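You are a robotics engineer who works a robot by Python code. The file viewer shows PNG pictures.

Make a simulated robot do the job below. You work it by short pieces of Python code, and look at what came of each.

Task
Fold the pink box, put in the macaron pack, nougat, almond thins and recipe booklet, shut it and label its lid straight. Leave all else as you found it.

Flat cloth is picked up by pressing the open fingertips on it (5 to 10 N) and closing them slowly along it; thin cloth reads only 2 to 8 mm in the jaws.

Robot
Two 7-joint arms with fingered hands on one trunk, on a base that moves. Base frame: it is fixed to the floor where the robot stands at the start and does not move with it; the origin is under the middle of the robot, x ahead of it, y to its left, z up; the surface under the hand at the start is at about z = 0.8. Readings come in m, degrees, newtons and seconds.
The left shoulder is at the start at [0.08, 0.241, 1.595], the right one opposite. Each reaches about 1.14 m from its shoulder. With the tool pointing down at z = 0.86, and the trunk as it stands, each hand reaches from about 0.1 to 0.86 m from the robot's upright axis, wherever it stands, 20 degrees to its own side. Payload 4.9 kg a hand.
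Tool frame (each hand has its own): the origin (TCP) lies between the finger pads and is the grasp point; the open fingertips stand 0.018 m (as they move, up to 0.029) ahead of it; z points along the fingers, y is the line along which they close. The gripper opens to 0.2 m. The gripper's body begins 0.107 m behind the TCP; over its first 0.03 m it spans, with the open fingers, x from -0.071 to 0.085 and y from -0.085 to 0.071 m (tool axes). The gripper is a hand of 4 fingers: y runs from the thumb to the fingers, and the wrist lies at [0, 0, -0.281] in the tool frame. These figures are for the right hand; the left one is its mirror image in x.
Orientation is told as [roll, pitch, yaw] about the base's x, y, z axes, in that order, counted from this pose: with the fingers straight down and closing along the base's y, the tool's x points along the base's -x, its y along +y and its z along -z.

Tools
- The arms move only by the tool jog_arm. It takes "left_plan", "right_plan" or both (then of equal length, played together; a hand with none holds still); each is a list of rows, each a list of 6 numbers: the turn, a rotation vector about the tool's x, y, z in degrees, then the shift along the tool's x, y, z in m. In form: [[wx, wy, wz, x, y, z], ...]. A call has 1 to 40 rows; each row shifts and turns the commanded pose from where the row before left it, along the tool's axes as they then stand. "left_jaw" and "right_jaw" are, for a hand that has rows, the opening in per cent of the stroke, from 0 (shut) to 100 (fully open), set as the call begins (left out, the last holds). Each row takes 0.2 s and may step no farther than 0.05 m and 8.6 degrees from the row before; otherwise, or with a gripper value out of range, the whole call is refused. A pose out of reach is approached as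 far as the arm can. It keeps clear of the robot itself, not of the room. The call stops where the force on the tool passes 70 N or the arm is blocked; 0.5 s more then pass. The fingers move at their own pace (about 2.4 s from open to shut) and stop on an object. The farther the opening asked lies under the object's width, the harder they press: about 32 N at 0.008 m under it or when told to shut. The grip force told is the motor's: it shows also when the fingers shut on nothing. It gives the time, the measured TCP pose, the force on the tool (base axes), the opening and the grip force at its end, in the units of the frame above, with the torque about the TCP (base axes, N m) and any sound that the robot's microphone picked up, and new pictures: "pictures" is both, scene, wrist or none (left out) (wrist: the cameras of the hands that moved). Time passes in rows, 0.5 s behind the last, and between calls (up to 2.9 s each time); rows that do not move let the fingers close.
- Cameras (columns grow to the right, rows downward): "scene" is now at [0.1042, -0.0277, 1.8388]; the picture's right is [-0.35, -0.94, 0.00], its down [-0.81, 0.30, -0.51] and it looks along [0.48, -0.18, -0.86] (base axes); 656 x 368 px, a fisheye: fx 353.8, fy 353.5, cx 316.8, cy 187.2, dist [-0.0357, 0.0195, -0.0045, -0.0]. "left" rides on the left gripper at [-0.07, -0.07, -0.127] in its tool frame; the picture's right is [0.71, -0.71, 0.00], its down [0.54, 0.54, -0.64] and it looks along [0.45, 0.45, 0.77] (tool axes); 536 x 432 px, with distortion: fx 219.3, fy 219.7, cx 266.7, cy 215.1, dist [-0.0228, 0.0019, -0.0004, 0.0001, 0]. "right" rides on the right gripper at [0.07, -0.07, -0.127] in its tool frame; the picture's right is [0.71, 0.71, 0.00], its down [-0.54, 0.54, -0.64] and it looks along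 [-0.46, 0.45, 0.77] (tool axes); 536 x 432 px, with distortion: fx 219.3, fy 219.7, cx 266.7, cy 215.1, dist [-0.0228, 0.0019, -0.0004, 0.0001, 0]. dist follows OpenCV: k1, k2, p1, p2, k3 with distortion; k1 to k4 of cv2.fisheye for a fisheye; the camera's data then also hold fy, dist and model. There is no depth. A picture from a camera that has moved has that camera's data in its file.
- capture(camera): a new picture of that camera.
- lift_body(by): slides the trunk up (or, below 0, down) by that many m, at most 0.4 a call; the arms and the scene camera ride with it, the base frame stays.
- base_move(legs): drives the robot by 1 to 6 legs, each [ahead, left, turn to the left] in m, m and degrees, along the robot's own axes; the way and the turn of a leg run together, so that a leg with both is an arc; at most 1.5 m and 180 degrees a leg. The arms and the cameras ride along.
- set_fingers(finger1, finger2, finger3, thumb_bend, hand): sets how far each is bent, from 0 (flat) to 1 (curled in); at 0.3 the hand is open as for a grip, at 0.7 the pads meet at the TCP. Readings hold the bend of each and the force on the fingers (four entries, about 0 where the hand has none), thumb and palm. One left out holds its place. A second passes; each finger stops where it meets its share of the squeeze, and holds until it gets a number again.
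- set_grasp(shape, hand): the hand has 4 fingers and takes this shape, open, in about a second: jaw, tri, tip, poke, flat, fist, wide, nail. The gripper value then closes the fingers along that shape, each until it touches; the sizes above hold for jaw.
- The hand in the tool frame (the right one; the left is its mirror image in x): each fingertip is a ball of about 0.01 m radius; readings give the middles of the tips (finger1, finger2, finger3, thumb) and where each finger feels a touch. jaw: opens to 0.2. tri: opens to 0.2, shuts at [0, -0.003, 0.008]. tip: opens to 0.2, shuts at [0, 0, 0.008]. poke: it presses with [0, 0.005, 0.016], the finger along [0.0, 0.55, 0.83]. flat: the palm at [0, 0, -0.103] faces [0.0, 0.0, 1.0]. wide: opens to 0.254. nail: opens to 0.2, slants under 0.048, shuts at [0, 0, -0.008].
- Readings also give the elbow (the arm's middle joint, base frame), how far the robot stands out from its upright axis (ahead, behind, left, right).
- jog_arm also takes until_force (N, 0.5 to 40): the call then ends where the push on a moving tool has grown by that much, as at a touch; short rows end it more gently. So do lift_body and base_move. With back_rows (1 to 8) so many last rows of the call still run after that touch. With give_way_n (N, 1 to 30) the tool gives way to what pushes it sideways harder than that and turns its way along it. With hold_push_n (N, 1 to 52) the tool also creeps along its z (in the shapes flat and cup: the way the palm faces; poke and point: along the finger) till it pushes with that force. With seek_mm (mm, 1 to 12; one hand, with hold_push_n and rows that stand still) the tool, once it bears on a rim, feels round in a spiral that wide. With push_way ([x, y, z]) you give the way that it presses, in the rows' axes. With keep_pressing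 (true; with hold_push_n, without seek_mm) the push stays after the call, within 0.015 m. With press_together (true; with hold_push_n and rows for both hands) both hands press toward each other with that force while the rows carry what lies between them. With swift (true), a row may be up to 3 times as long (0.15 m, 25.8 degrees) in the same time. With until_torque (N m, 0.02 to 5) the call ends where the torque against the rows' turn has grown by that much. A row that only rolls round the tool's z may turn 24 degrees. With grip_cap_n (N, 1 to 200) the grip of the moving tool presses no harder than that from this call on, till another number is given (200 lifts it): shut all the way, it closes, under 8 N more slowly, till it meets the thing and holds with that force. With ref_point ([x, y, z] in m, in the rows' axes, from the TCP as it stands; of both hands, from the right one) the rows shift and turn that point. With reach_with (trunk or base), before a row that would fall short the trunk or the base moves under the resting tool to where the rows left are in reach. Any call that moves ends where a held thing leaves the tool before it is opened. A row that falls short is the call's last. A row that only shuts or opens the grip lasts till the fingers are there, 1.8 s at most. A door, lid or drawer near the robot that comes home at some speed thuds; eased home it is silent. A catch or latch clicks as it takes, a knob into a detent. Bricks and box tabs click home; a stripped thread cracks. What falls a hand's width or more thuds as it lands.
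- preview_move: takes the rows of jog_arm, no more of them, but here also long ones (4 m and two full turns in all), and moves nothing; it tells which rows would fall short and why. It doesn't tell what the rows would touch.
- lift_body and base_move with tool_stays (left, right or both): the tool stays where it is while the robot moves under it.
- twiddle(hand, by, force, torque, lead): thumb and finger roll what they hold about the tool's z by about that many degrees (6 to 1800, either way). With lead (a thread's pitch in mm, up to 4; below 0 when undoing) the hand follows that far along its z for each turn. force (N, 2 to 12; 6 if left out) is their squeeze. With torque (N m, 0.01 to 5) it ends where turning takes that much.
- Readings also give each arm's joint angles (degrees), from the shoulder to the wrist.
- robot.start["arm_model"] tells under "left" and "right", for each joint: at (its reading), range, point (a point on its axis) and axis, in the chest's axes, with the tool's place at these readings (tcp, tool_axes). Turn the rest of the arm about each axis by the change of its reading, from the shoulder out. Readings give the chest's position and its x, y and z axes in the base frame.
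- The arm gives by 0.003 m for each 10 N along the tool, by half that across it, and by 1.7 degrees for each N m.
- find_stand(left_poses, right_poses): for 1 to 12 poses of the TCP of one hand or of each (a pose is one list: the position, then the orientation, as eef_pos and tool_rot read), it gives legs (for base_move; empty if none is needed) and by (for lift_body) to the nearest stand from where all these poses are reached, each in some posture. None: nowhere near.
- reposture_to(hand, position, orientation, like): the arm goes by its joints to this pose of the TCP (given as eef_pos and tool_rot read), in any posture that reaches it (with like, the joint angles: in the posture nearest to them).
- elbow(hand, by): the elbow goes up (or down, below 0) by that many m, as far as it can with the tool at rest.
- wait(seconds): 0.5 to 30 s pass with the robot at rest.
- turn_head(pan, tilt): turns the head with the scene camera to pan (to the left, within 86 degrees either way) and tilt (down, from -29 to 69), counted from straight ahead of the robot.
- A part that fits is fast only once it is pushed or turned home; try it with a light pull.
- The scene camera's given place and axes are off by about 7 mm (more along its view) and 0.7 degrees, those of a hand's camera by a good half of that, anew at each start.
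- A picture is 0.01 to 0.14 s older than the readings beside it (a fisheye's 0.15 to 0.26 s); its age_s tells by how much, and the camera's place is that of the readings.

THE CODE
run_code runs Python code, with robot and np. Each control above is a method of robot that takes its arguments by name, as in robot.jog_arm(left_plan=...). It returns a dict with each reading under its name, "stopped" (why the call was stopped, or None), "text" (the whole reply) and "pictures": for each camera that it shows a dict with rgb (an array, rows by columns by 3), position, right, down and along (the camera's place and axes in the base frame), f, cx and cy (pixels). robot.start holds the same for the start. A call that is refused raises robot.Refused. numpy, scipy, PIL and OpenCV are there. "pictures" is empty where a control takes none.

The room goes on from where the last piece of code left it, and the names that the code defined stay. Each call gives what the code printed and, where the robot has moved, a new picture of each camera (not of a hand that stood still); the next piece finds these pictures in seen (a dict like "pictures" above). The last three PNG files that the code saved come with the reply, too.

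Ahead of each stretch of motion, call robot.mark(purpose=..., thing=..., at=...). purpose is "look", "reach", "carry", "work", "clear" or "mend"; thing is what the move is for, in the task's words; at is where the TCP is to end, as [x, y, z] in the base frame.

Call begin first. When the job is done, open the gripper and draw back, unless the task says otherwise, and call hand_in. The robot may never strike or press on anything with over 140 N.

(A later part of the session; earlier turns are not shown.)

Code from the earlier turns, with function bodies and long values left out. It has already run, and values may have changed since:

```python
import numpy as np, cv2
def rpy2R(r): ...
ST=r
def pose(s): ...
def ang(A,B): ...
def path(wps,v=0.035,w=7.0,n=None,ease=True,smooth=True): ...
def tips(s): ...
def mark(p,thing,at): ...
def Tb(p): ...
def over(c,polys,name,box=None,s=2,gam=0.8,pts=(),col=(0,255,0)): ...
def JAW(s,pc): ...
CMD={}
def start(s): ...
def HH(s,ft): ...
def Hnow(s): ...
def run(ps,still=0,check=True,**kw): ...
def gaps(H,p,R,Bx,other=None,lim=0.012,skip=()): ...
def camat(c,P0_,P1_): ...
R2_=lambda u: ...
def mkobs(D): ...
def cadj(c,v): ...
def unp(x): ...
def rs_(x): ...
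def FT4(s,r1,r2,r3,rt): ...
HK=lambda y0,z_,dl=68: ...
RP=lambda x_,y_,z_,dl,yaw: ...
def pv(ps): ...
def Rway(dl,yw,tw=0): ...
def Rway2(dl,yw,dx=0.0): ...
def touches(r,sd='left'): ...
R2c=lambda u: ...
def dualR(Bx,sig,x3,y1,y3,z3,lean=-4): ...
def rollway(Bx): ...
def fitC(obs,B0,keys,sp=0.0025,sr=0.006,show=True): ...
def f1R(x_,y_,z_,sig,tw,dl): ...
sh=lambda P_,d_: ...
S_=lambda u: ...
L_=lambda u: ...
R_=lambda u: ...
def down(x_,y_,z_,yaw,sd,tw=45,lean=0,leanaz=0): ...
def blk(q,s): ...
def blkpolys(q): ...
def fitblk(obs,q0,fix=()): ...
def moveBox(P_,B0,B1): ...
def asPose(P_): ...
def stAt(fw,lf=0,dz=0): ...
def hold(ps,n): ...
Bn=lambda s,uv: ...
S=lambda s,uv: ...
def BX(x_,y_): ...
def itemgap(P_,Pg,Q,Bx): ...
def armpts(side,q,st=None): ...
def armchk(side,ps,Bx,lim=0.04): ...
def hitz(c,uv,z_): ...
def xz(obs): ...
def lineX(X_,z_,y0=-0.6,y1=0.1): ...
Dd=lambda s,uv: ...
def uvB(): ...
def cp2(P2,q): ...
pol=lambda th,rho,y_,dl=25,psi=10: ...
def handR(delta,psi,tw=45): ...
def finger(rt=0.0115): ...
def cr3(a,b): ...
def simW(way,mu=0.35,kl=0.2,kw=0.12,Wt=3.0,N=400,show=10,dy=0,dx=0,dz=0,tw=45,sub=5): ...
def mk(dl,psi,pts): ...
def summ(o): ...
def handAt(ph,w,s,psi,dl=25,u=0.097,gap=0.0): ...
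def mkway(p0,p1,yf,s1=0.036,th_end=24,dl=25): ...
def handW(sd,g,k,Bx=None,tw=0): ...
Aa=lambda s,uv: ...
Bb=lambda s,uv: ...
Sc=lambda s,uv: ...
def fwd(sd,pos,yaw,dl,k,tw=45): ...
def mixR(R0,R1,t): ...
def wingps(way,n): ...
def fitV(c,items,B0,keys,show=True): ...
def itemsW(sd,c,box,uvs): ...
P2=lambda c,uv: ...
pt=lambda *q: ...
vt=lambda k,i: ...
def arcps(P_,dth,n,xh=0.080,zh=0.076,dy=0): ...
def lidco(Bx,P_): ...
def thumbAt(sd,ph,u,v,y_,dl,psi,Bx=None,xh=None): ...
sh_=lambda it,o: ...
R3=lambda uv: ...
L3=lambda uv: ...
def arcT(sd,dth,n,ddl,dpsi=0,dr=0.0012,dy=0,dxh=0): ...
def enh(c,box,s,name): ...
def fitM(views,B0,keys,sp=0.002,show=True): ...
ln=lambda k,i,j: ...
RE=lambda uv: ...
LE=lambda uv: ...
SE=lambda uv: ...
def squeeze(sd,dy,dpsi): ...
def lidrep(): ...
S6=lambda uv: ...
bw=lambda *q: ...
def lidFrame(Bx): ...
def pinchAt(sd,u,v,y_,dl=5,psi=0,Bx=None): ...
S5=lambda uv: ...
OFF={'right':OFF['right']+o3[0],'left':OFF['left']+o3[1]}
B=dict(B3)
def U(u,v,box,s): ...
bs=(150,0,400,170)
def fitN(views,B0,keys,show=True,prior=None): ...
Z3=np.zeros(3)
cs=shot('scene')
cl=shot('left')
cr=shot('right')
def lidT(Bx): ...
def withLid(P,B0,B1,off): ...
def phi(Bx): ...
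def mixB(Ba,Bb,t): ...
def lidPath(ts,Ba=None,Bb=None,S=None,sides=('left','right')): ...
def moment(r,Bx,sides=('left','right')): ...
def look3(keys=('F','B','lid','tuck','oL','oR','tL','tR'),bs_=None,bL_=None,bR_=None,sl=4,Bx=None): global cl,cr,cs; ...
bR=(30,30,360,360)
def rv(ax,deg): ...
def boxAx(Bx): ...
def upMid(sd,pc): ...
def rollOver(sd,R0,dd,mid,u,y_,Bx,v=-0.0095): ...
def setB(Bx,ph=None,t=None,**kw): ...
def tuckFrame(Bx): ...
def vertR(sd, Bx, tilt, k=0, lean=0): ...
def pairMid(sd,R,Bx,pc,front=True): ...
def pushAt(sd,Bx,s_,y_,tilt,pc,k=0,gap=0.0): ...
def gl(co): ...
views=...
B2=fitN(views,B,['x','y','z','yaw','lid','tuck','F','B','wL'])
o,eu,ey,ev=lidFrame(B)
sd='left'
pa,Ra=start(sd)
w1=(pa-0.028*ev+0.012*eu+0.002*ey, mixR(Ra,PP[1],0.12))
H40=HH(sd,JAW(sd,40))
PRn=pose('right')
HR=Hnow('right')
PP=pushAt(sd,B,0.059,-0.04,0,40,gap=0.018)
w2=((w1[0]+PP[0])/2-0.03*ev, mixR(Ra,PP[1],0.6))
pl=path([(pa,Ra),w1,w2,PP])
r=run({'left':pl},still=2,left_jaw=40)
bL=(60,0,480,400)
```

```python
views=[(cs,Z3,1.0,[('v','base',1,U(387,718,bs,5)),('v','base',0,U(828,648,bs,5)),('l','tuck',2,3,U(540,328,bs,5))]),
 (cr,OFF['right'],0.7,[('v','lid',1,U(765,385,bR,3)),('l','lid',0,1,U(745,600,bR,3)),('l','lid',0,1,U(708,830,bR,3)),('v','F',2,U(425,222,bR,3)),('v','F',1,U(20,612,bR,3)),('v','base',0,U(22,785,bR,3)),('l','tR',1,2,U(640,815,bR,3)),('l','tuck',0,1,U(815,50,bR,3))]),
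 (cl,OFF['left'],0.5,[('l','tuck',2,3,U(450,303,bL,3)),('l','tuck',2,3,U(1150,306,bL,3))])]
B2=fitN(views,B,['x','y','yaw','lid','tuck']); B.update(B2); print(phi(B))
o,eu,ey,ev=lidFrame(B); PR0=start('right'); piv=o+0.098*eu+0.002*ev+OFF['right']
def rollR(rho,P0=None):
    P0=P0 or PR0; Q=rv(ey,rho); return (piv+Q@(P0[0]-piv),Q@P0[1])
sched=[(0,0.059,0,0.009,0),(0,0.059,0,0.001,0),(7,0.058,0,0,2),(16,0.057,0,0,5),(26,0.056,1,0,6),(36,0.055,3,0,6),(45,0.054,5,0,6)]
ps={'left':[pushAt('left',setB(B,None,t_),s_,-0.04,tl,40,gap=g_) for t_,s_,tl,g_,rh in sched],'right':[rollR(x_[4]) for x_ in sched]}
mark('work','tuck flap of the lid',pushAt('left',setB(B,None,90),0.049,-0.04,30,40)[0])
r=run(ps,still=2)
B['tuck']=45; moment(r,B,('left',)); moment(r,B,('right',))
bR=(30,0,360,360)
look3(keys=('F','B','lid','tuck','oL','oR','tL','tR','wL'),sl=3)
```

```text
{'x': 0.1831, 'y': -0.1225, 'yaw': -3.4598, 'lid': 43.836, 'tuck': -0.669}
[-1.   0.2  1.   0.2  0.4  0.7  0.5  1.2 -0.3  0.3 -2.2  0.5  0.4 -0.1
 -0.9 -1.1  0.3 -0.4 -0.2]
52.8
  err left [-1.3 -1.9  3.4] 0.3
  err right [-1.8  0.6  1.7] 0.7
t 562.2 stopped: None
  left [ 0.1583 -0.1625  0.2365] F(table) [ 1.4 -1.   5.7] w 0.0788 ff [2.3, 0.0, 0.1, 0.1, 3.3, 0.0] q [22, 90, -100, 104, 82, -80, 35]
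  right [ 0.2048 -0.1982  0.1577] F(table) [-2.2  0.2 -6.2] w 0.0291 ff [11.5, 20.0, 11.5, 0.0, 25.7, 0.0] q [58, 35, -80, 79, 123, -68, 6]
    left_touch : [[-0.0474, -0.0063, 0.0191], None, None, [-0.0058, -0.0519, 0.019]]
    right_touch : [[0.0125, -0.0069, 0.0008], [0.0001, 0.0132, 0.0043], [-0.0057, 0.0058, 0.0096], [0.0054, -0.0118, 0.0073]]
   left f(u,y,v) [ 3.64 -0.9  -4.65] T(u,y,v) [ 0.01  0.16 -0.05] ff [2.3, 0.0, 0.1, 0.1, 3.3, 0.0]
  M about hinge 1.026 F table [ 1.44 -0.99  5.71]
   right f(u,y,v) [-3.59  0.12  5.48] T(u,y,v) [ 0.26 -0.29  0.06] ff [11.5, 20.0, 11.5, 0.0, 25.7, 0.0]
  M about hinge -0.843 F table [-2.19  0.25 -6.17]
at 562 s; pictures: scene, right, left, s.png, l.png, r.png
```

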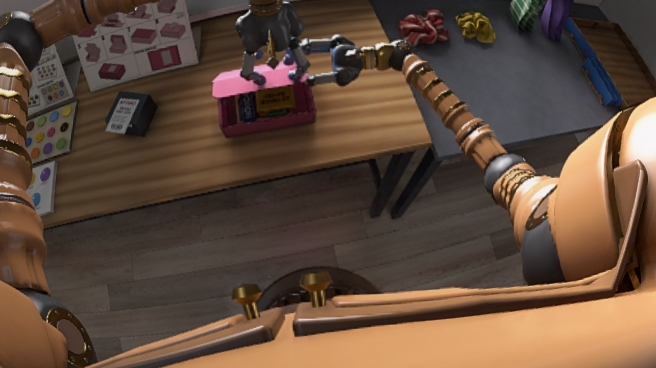

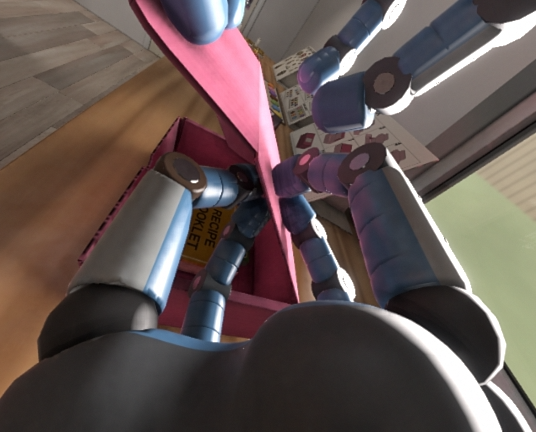

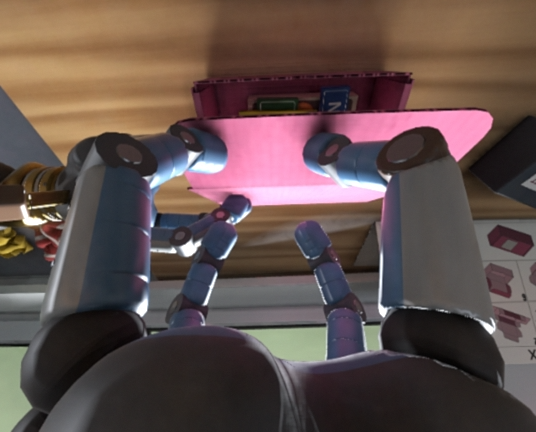

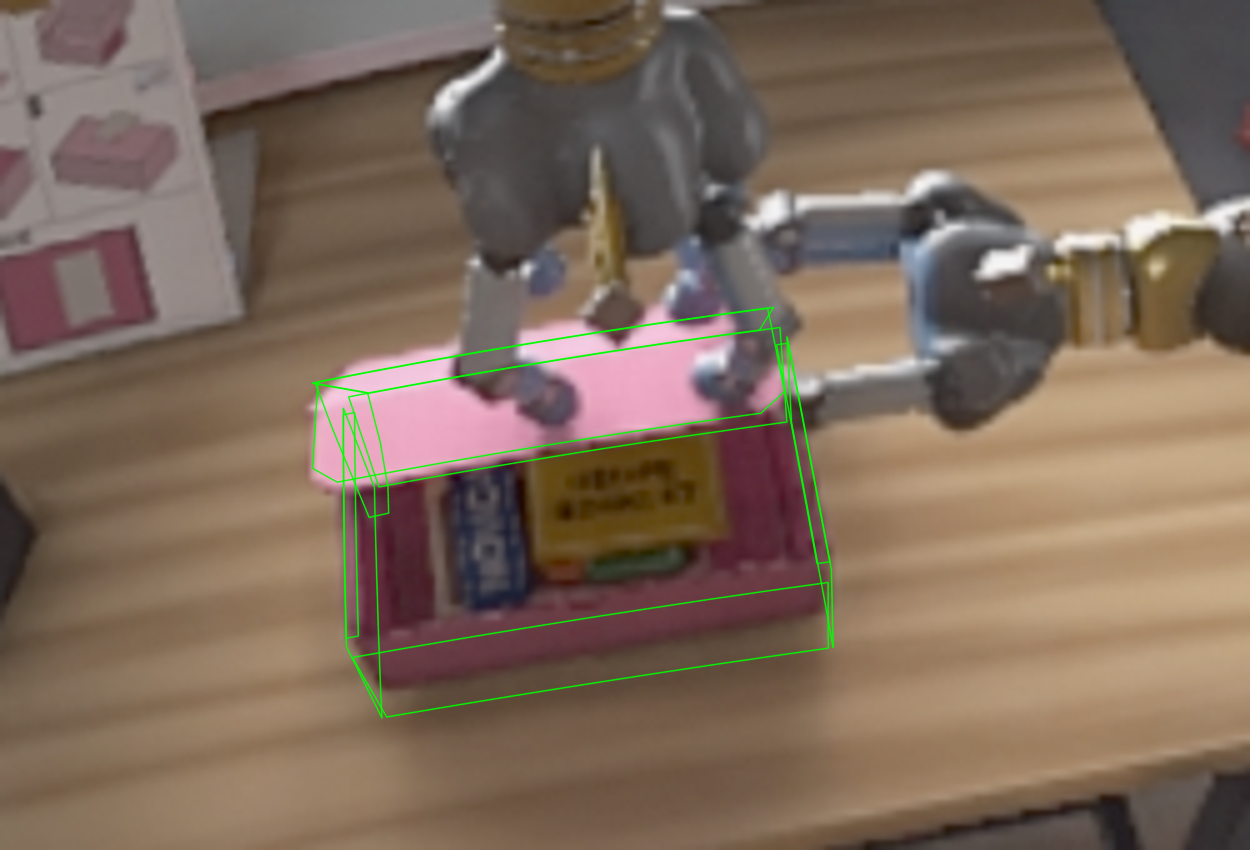

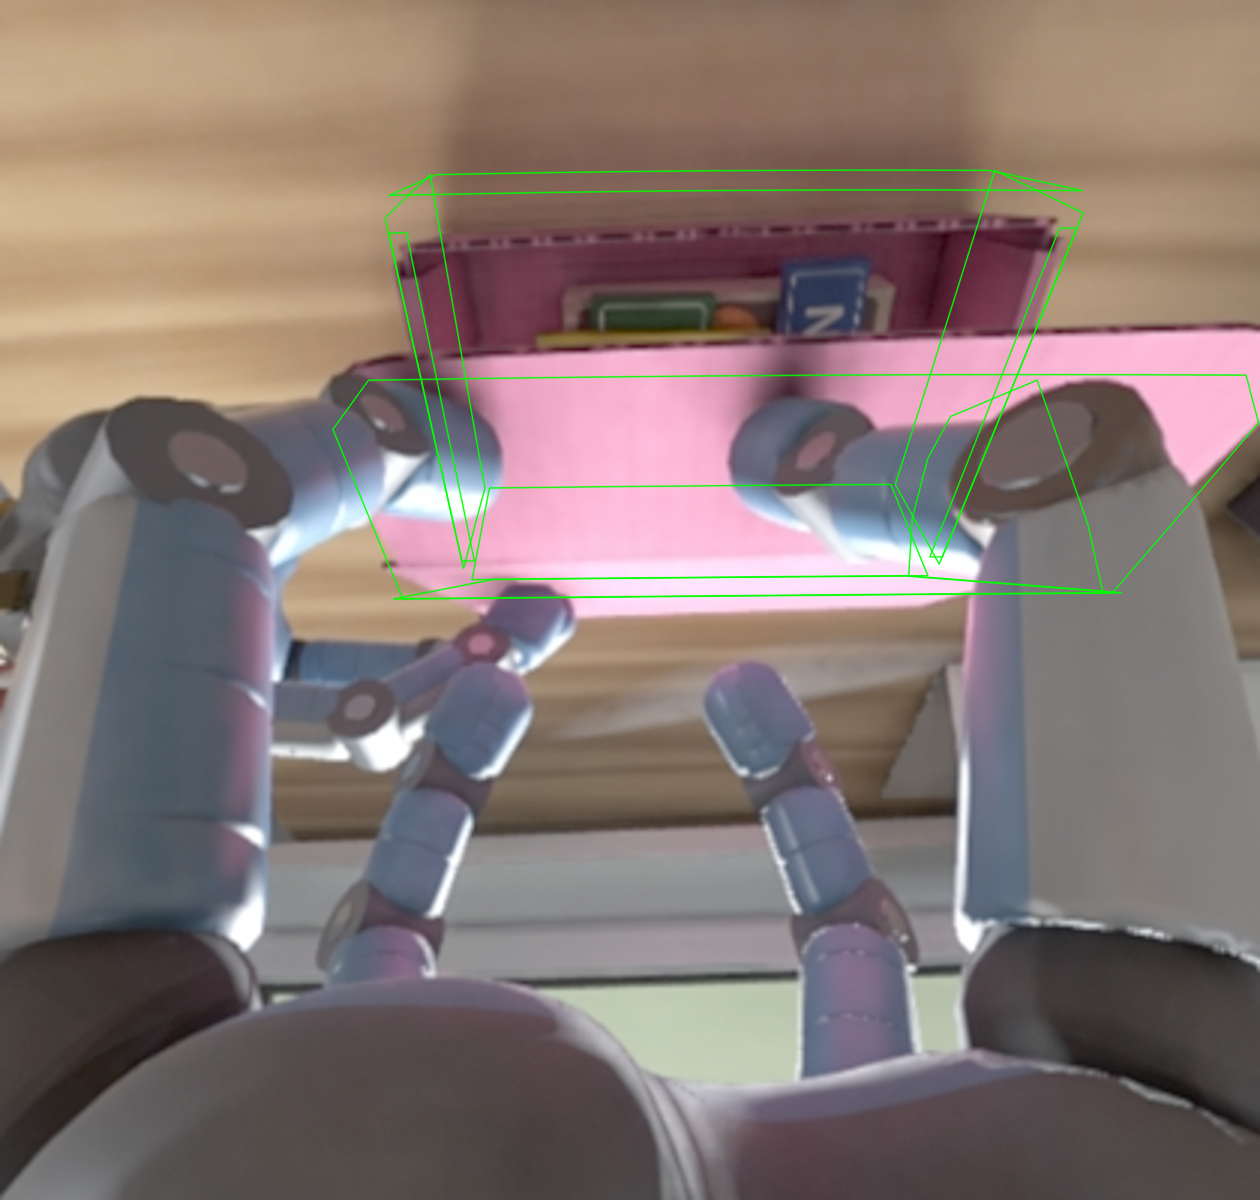

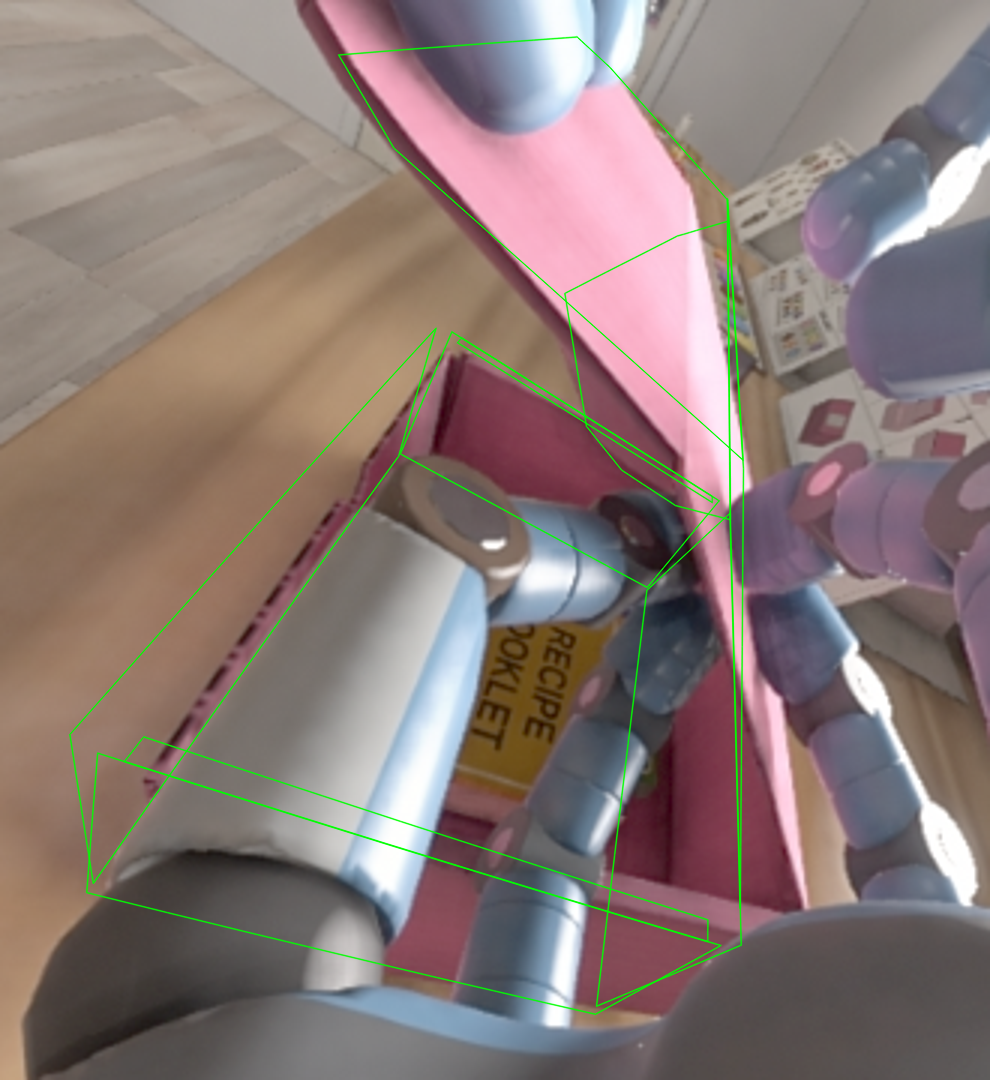

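```python
views=[(cs,Z3,1.0,[('v','lid',2,U(308,405,bs,5)),('l','tuck',2,3,U(600,447,bs,5))]),
 (cr,OFF['right'],0.7,[('v','lid',1,U(682,455,bR,3)),('l','lid',0,1,U(722,610,bR,3)),('l','lid',0,1,U(802,890,bR,3)),('v','lid',2,U(690,190,bR,3)),('l','tuck',0,1,U(410,150,bR,3)),('l','tuck',0,1,U(565,330,bR,3))]),
 (cl,OFF['left'],0.5,[('l','tuck',2,3,U(450,355,bL,3)),('l','tuck',2,3,U(1150,328,bL,3)),('v','lid',1,U(385,566,bL,3)),('l','lid',0,3,U(620,617,bL,3)),('l','lid',0,3,U(900,606,bL,3))])]
BT=fitN(views,B,['x','y','z','yaw','lid','tuck']); print(phi(BT))
h,d,n=tuckFrame(BT)
print('left tips (s,n)',np.round([[ (t_-OFF['left']-h)@d,(t_-OFF['left']-h)@n] for t_ in tips('left')],4).tolist())
print('right',np.round(lidco(BT,tips('right')-OFF['right'])[0],4))
print(np.round(Tb(lidFrame(BT)[0]),4),np.round(Tb(lidFrame(B)[0]),4))
```

```text
{'x': 0.1939, 'y': -0.1222, 'z': 0.0184, 'yaw': -2.266, 'lid': 55.0072, 'tuck': 26.0153}
[ 1.1  1.  -0.4 -0.5  0.7 -0.2 -0.   0.7 -1.1  0.6 -1.1  0.7 -0.7  0.9
 -0.1  0.5 -0.2]
41.6
left tips (s,n) [[0.0481, 0.0138], [-0.0171, 0.0374], [-0.0186, 0.0392], [0.047, 0.0148]]
right [[ 0.1064 -0.0078 -0.0752]
 [ 0.0841 -0.0059 -0.0726]
 [ 0.0881  0.0157 -0.0755]
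 [ 0.1071  0.0142 -0.0698]]
[ 0.2814 -0.1257  0.0958] [ 0.2705 -0.1277  0.08  ]
at 562 s; pictures: none, as the robot has not moved
```

```python
def atPivot(Bx,ph,t,u=0.098):
    o0,e0,_,_=lidFrame(Bx); B_=setB(Bx,ph,t); o1,e1,_,_=lidFrame(B_)
    dlt=Tb(o0+u*e0)-Tb(o1+u*e1); B_['x']+=dlt[0]; B_['y']+=dlt[1]; B_['z']+=dlt[2]; return B_
q=pushAt('left',BT,0.0475,-0.04,5,40); dl_=start('left')[0]-q[0]; print('cmd offset (s,y,n)',np.round([dl_@d,dl_@lidFrame(BT)[2],dl_@n],4), ang(q[1],start('left')[1]))
sched=[(42.5,30,0.0475,5,7),(45,39,0.047,7,9.5),(48,50,0.046,10,11),(50,60,0.045,13,11),(51,66,0.0445,16,11)]
Bs=[atPivot(BT,a_,t_) for a_,t_,_,_,_ in sched]
print([round(b_['z'],4) for b_ in Bs])
ps={'left':[pushAt('left',b_,x_[2],-0.04,x_[3],40,gap=0.0) for b_,x_ in zip(Bs,sched)],'right':[rollR(x_[4]) for x_ in sched]}
for b_,q,qr in zip(Bs,ps['left'],ps['right']):
    print(gaps(H40,q[0]-OFF['left'],q[1],b_,other=(Hnow('right'),qr[0]-OFF['right'],qr[1]),lim=0.025,skip=('wL','wR')))
```

```text
cmd offset (s,y,n) [-0.0013 -0.0002 -0.0003] 1.1937533579160096
[np.float64(0.0172), np.float64(0.0141), np.float64(0.0106), np.float64(0.0084), np.float64(0.0073)]
{'lid:f2': 25, 'lid:f3': 25, 'tuck:f1': -2, 'tuck:f2': 25, 'tuck:f3': 25, 'tuck:th': -2, 'hand:f2': 25}
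{'lid:f2': 22, 'lid:f3': 22, 'tuck:f1': -2, 'tuck:f2': 22, 'tuck:f3': 22, 'tuck:th': -2}
{'lid:f2': 19, 'lid:f3': 19, 'tuck:f1': -2, 'tuck:f2': 19, 'tuck:f3': 19, 'tuck:th': -2}
{'lid:f2': 16, 'lid:f3': 16, 'tuck:f1': -2, 'tuck:f2': 16, 'tuck:f3': 16, 'tuck:th': -2, 'hand:f2': 24}
{'lid:f2': 16, 'lid:f3': 16, 'tuck:f1': -2, 'tuck:f2': 16, 'tuck:f3': 16, 'tuck:th': -2, 'hand:f2': 24}
at 562 s; pictures: none, as the robot has not moved
```

```python
r=run(ps,still=2)
BT=Bs[-1]; moment(r,BT,('left',)); moment(r,BT,('right',))
look3(keys=('F','B','lid','tuck','oL','oR','tL','tR','wL'),sl=3,Bx=BT)
```

```text
err left [-0.  -1.2  3.1] 0.6
  err right [ 0.4 -1.   0.4] 0.4
t 564.1 stopped: None
  left [ 0.1593 -0.1615  0.2253] F(table) [-1.6 -0.4  5.5] w 0.0779 ff [2.0, 0.0, 0.0, 0.0, 3.2, 0.0] q [23, 91, -103, 112, 69, -77, 46]
  right [ 0.2066 -0.1998  0.1564] F(table) [ 2.2 -0.5 -5.6] w 0.0276 ff [8.9, 14.6, 9.2, 0.0, 18.0, 0.0] q [58, 36, -81, 78, 124, -67, 11]
    left_touch : [[-0.0503, -0.0059, 0.0195], None, None, [-0.0063, -0.0547, 0.0199]]
    right_touch : [[0.0121, -0.005, 0.0018], [0.0023, 0.013, 0.0041], [-0.0042, 0.0037, 0.0056], [0.0051, -0.0104, 0.0049]]
   left f(u,y,v) [ 5.28 -0.47 -2.25] T(u,y,v) [-0.02  0.23 -0.02] ff [2.0, 0.0, 0.0, 0.0, 3.2, 0.0]
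  M about hinge 0.613 F table [-1.59 -0.4   5.52]
   right f(u,y,v) [-5.72 -0.37  1.76] T(u,y,v) [ 0.09 -0.17  0.1 ] ff [8.9, 14.6, 9.2, 0.0, 18.0, 0.0]
  M about hinge -0.343 F table [ 2.21 -0.46 -5.56]
at 564 s; pictures: scene, right, left, s.png, l.png, r.png
```

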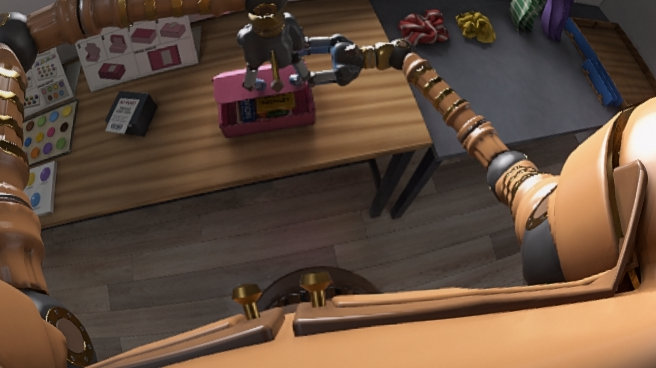

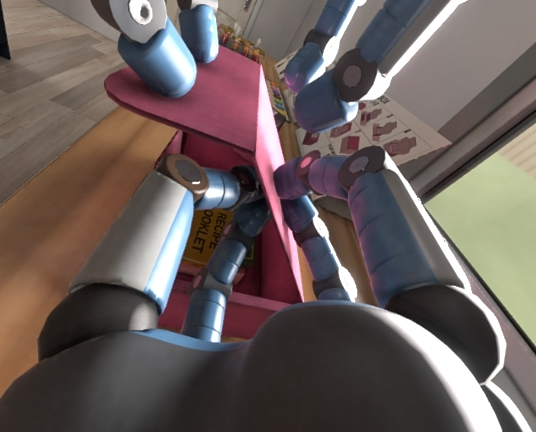

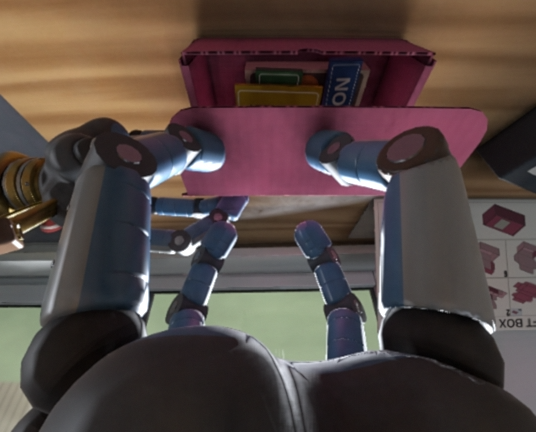

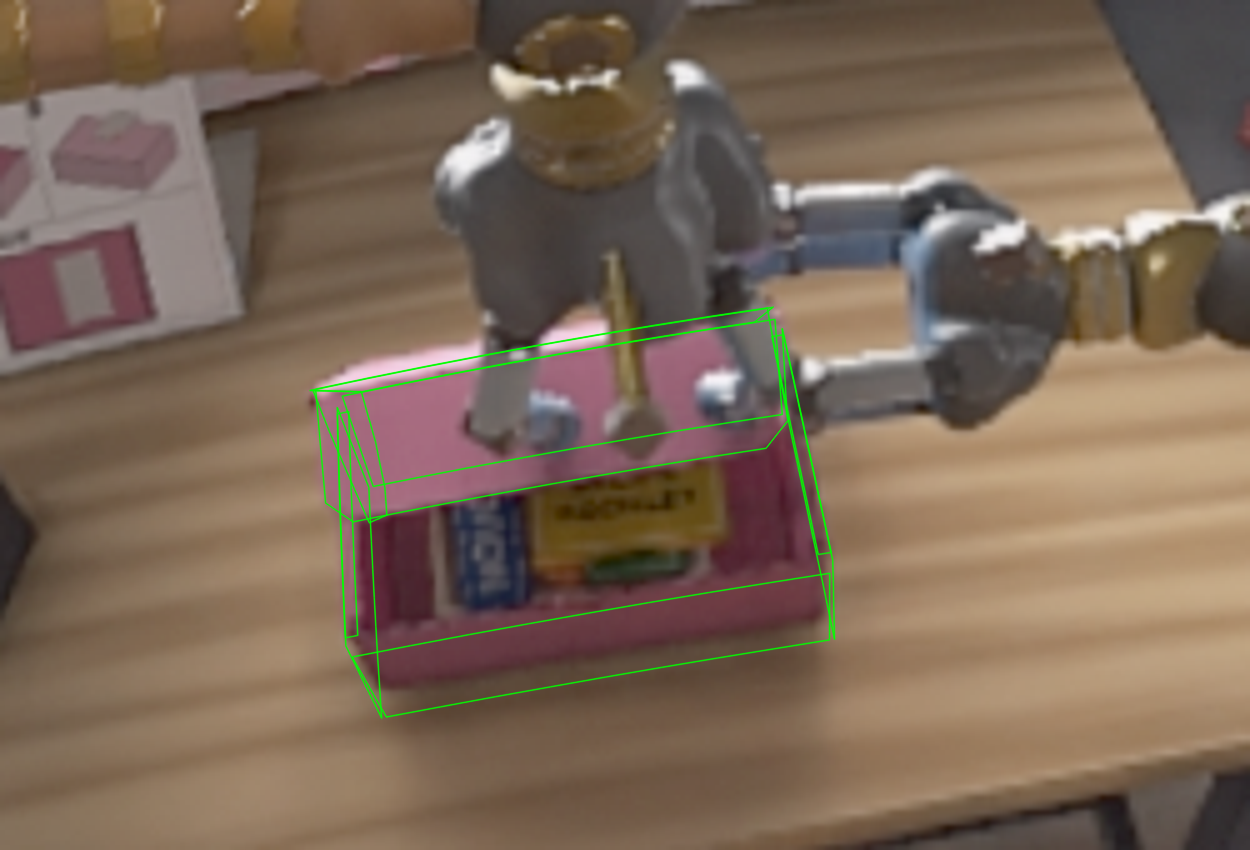

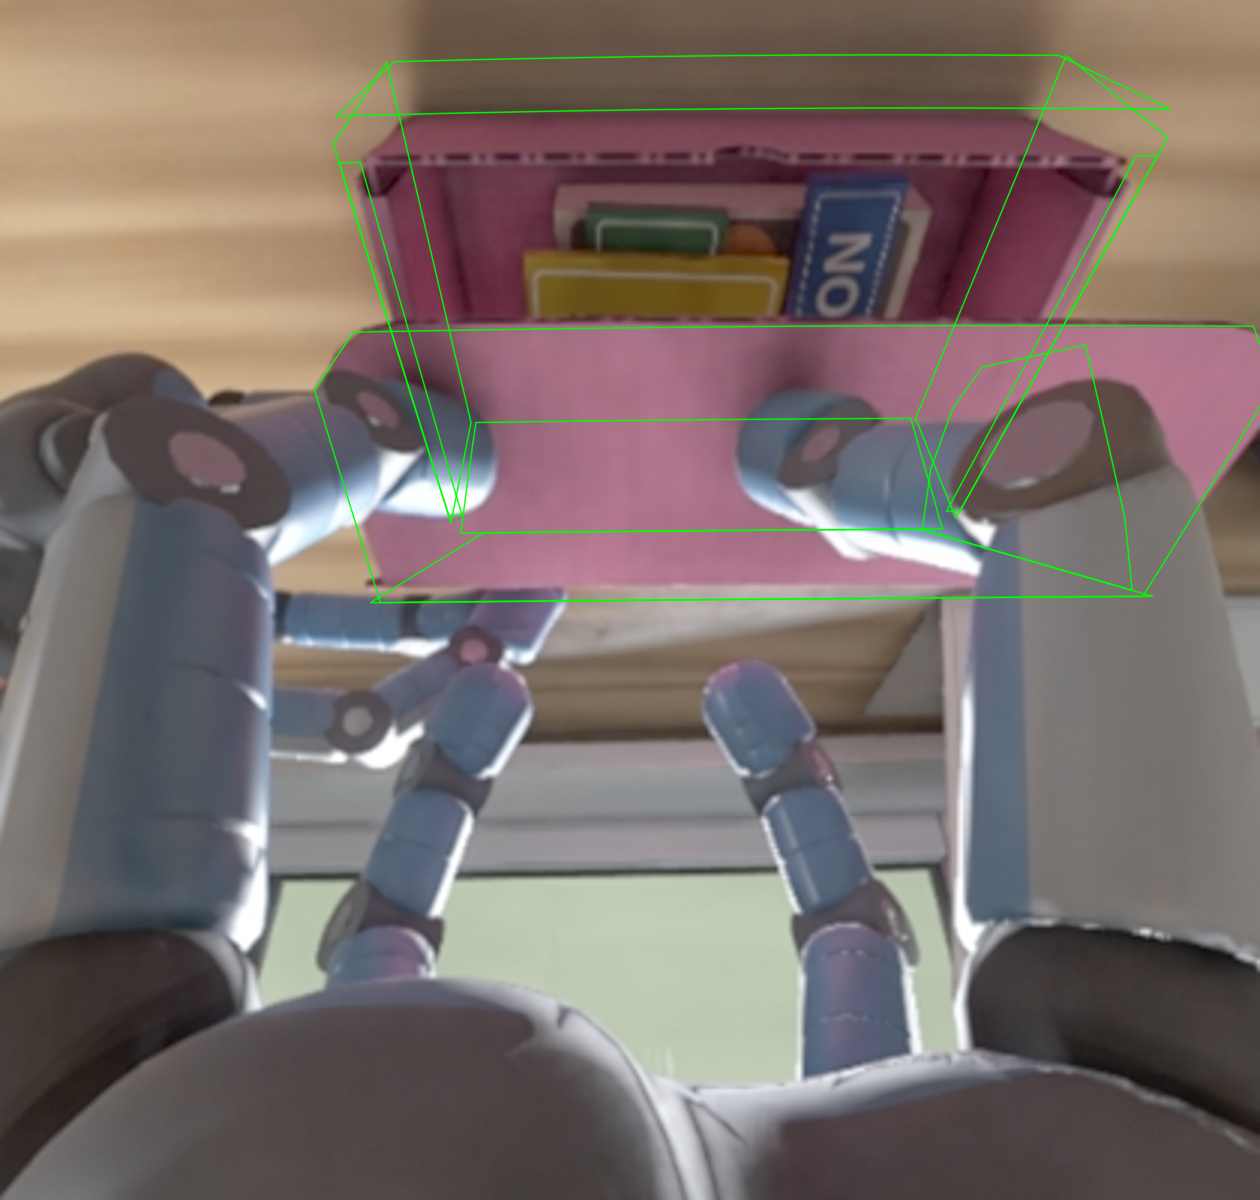

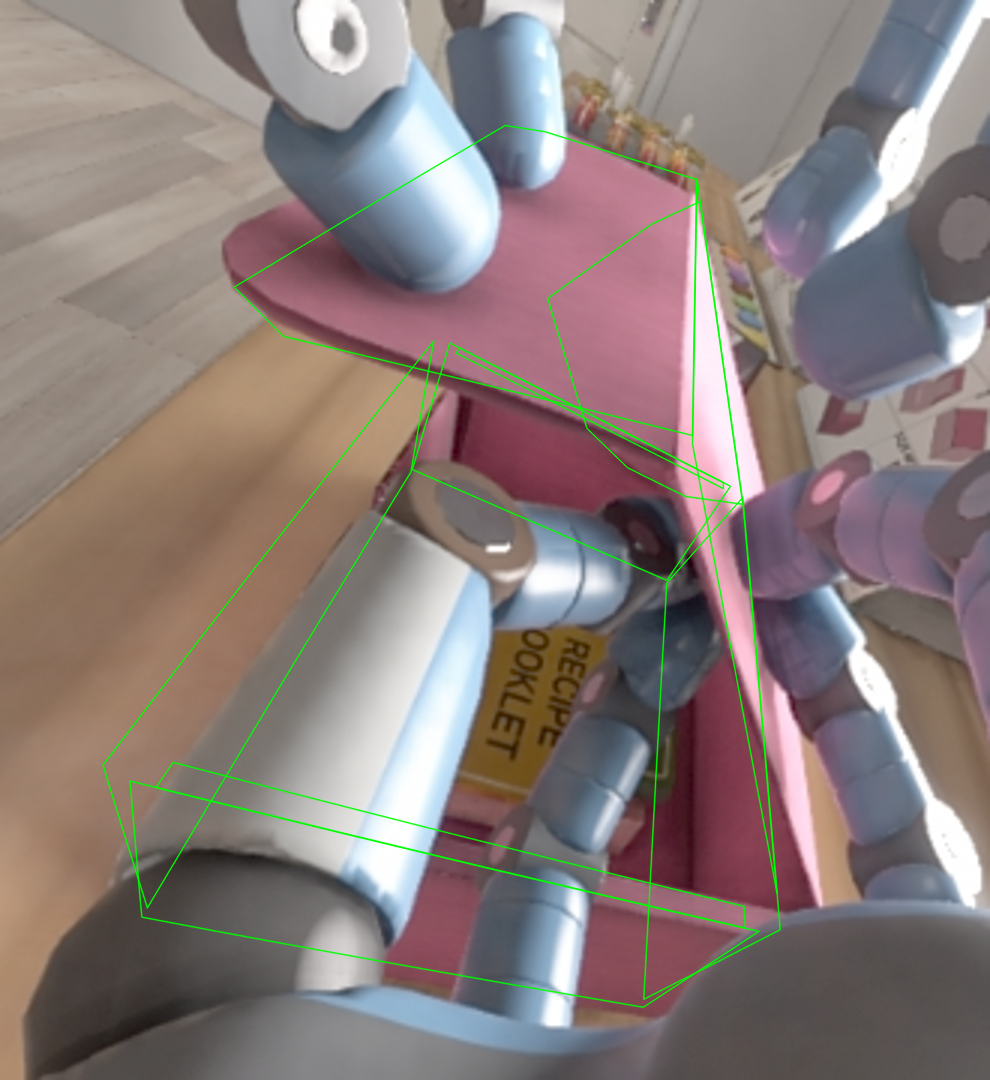

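```python
views=[(cs,Z3,1.0,[('v','lid',2,U(310,402,bs,5)),('l','tuck',2,3,U(560,485,bs,5))]),
 (cr,OFF['right'],0.7,[('v','lid',1,U(677,452,bR,3)),('l','lid',0,1,U(722,610,bR,3)),('l','lid',0,1,U(815,890,bR,3)),('v','lid',2,U(690,185,bR,3)),('l','tuck',0,1,U(440,370,bR,3)),('l','tuck',0,1,U(600,428,bR,3))]),
 (cl,OFF['left'],0.5,[('l','tuck',2,3,U(450,324,bL,3)),('l','tuck',2,3,U(1150,321,bL,3)),('v','lid',1,U(368,583,bL,3)),('l','lid',1,2,U(800,587,bL,3))])]
BT=fitN(views,BT,['x','y','z','yaw','lid','tuck']); print(phi(BT))
h,d,n=tuckFrame(BT)
print('left tips (s,n)',np.round([[ (t_-OFF['left']-h)@d,(t_-OFF['left']-h)@n] for t_ in tips('left')],4).tolist())
print('right',np.round(lidco(BT,tips('right')-OFF['right'])[0],4), ST['right_fingertips'])
print(np.round(Tb(lidFrame(BT)[0]),4),np.round(Tb(lidFrame(B)[0]),4))
```

```text
{'x': 0.1921, 'y': -0.122, 'z': 0.014, 'yaw': -2.2661, 'lid': 51.266, 'tuck': 55.3646}
[ 0.2 -1.  -0.4 -0.9  1.  -0.3  0.1 -0.2 -0.2  0.3 -1.   0.   0.3  0.6
  1.1  0.2]
45.4
left tips (s,n) [[0.0429, 0.0117], [-0.0273, 0.0195], [-0.0278, 0.0207], [0.0429, 0.013]]
right [[ 0.1029 -0.0085 -0.0762]
 [ 0.0837 -0.0069 -0.0741]
 [ 0.0879  0.0155 -0.0776]
 [ 0.1054  0.0155 -0.0727]] [[0.0189, 0.0002, 0.0008], [0.0078, 0.0157, 0.0042], [-0.0094, 0.0009, 0.0004], [-0.0004, -0.0144, 0.0041]]
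[ 0.2797 -0.1255  0.0915] [ 0.2705 -0.1277  0.08  ]
at 564 s; pictures: none, as the robot has not moved
```

```python
sched=[(46.5,62,0.0425,18),(48.5,71,0.042,22),(50.5,80,0.0415,26),(52,88,0.041,29),(52.5,92,0.0405,31)]
Bs=[atPivot(BT,a_,t_) for a_,t_,_,_ in sched]
ps={'left':[pushAt('left',b_,x_[2],-0.04,x_[3],40,gap=-0.001) for b_,x_ in zip(Bs,sched)]}
PRn=pose('right')
print(np.round((ps['left'][0][0]-start('left')[0])*1000,1))
for b_,q in zip(Bs,ps['left']):
    print(round(b_['z'],4),gaps(H40,q[0]-OFF['left'],q[1],b_,other=(Hnow('right'),PRn[0]-OFF['right'],PRn[1]),lim=0.025,skip=('wL','wR')))
r=run(ps,still=2)
BT=Bs[-1]; moment(r,BT,('left',)); moment(r,BT,('right',))
look3(keys=('F','B','lid','tuck','oL','oR','tL','tR','wL'),sl=3,Bx=BT)
```

```text
[ 0.9 -0.  -2.4]
0.0127 {'lid:f2': 18, 'lid:f3': 18, 'tuck:f1': -3, 'tuck:f2': 18, 'tuck:f3': 18, 'tuck:th': -3, 'hand:f2': 23}
0.0104 {'lid:f2': 17, 'lid:f3': 17, 'tuck:f1': -3, 'tuck:f2': 17, 'tuck:f3': 17, 'tuck:th': -3, 'hand:f2': 23}
0.0082 {'lid:f2': 17, 'lid:f3': 17, 'tuck:f1': -3, 'tuck:f2': 17, 'tuck:f3': 17, 'tuck:th': -3, 'hand:f2': 23}
0.0066 {'lid:f2': 16, 'lid:f3': 16, 'tuck:f1': -3, 'tuck:f2': 16, 'tuck:f3': 16, 'tuck:th': -3, 'hand:f2': 23}
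0.0061 {'lid:f2': 16, 'lid:f3': 16, 'tuck:f1': -3, 'tuck:f2': 16, 'tuck:f3': 16, 'tuck:th': -3, 'hand:f1': 24, 'hand:f2': 23}
  err left [-2.4  0.3  1.7] 0.7
t 566.0 stopped: None
  left [ 0.1634 -0.1602  0.2156] F(table) [-5.3  0.1  4.1] w 0.08 ff [6.0, 0.1, 0.0, 0.0, 0.0, 0.1] q [23, 90, -109, 120, 49, -79, 59]
    left_touch : [[-0.0492, 0.0026, 0.0196], None, None, None]
    right_touch : [[0.0115, -0.0023, 0.001], [0.0021, 0.0121, 0.0042], [-0.0046, 0.0043, 0.0066], [0.0043, -0.0089, 0.0036]]
   left f(u,y,v) [ 6.43 -0.06  1.7 ] T(u,y,v) [-0.05  0.22  0.26] ff [6.0, 0.1, 0.0, 0.0, 0.0, 0.1]
  M about hinge -0.043 F table [-5.26  0.15  4.06]
   right f(u,y,v) [-7.12 -0.37 -2.59] T(u,y,v) [ 0.08 -0.07  0.15] ff [9.7, 14.0, 11.6, 0.0, 12.8, 0.1]
  M about hinge 0.155 F table [ 6.37 -0.62 -4.07]
at 566 s; pictures: scene, left, s.png, l.png, r.png
```

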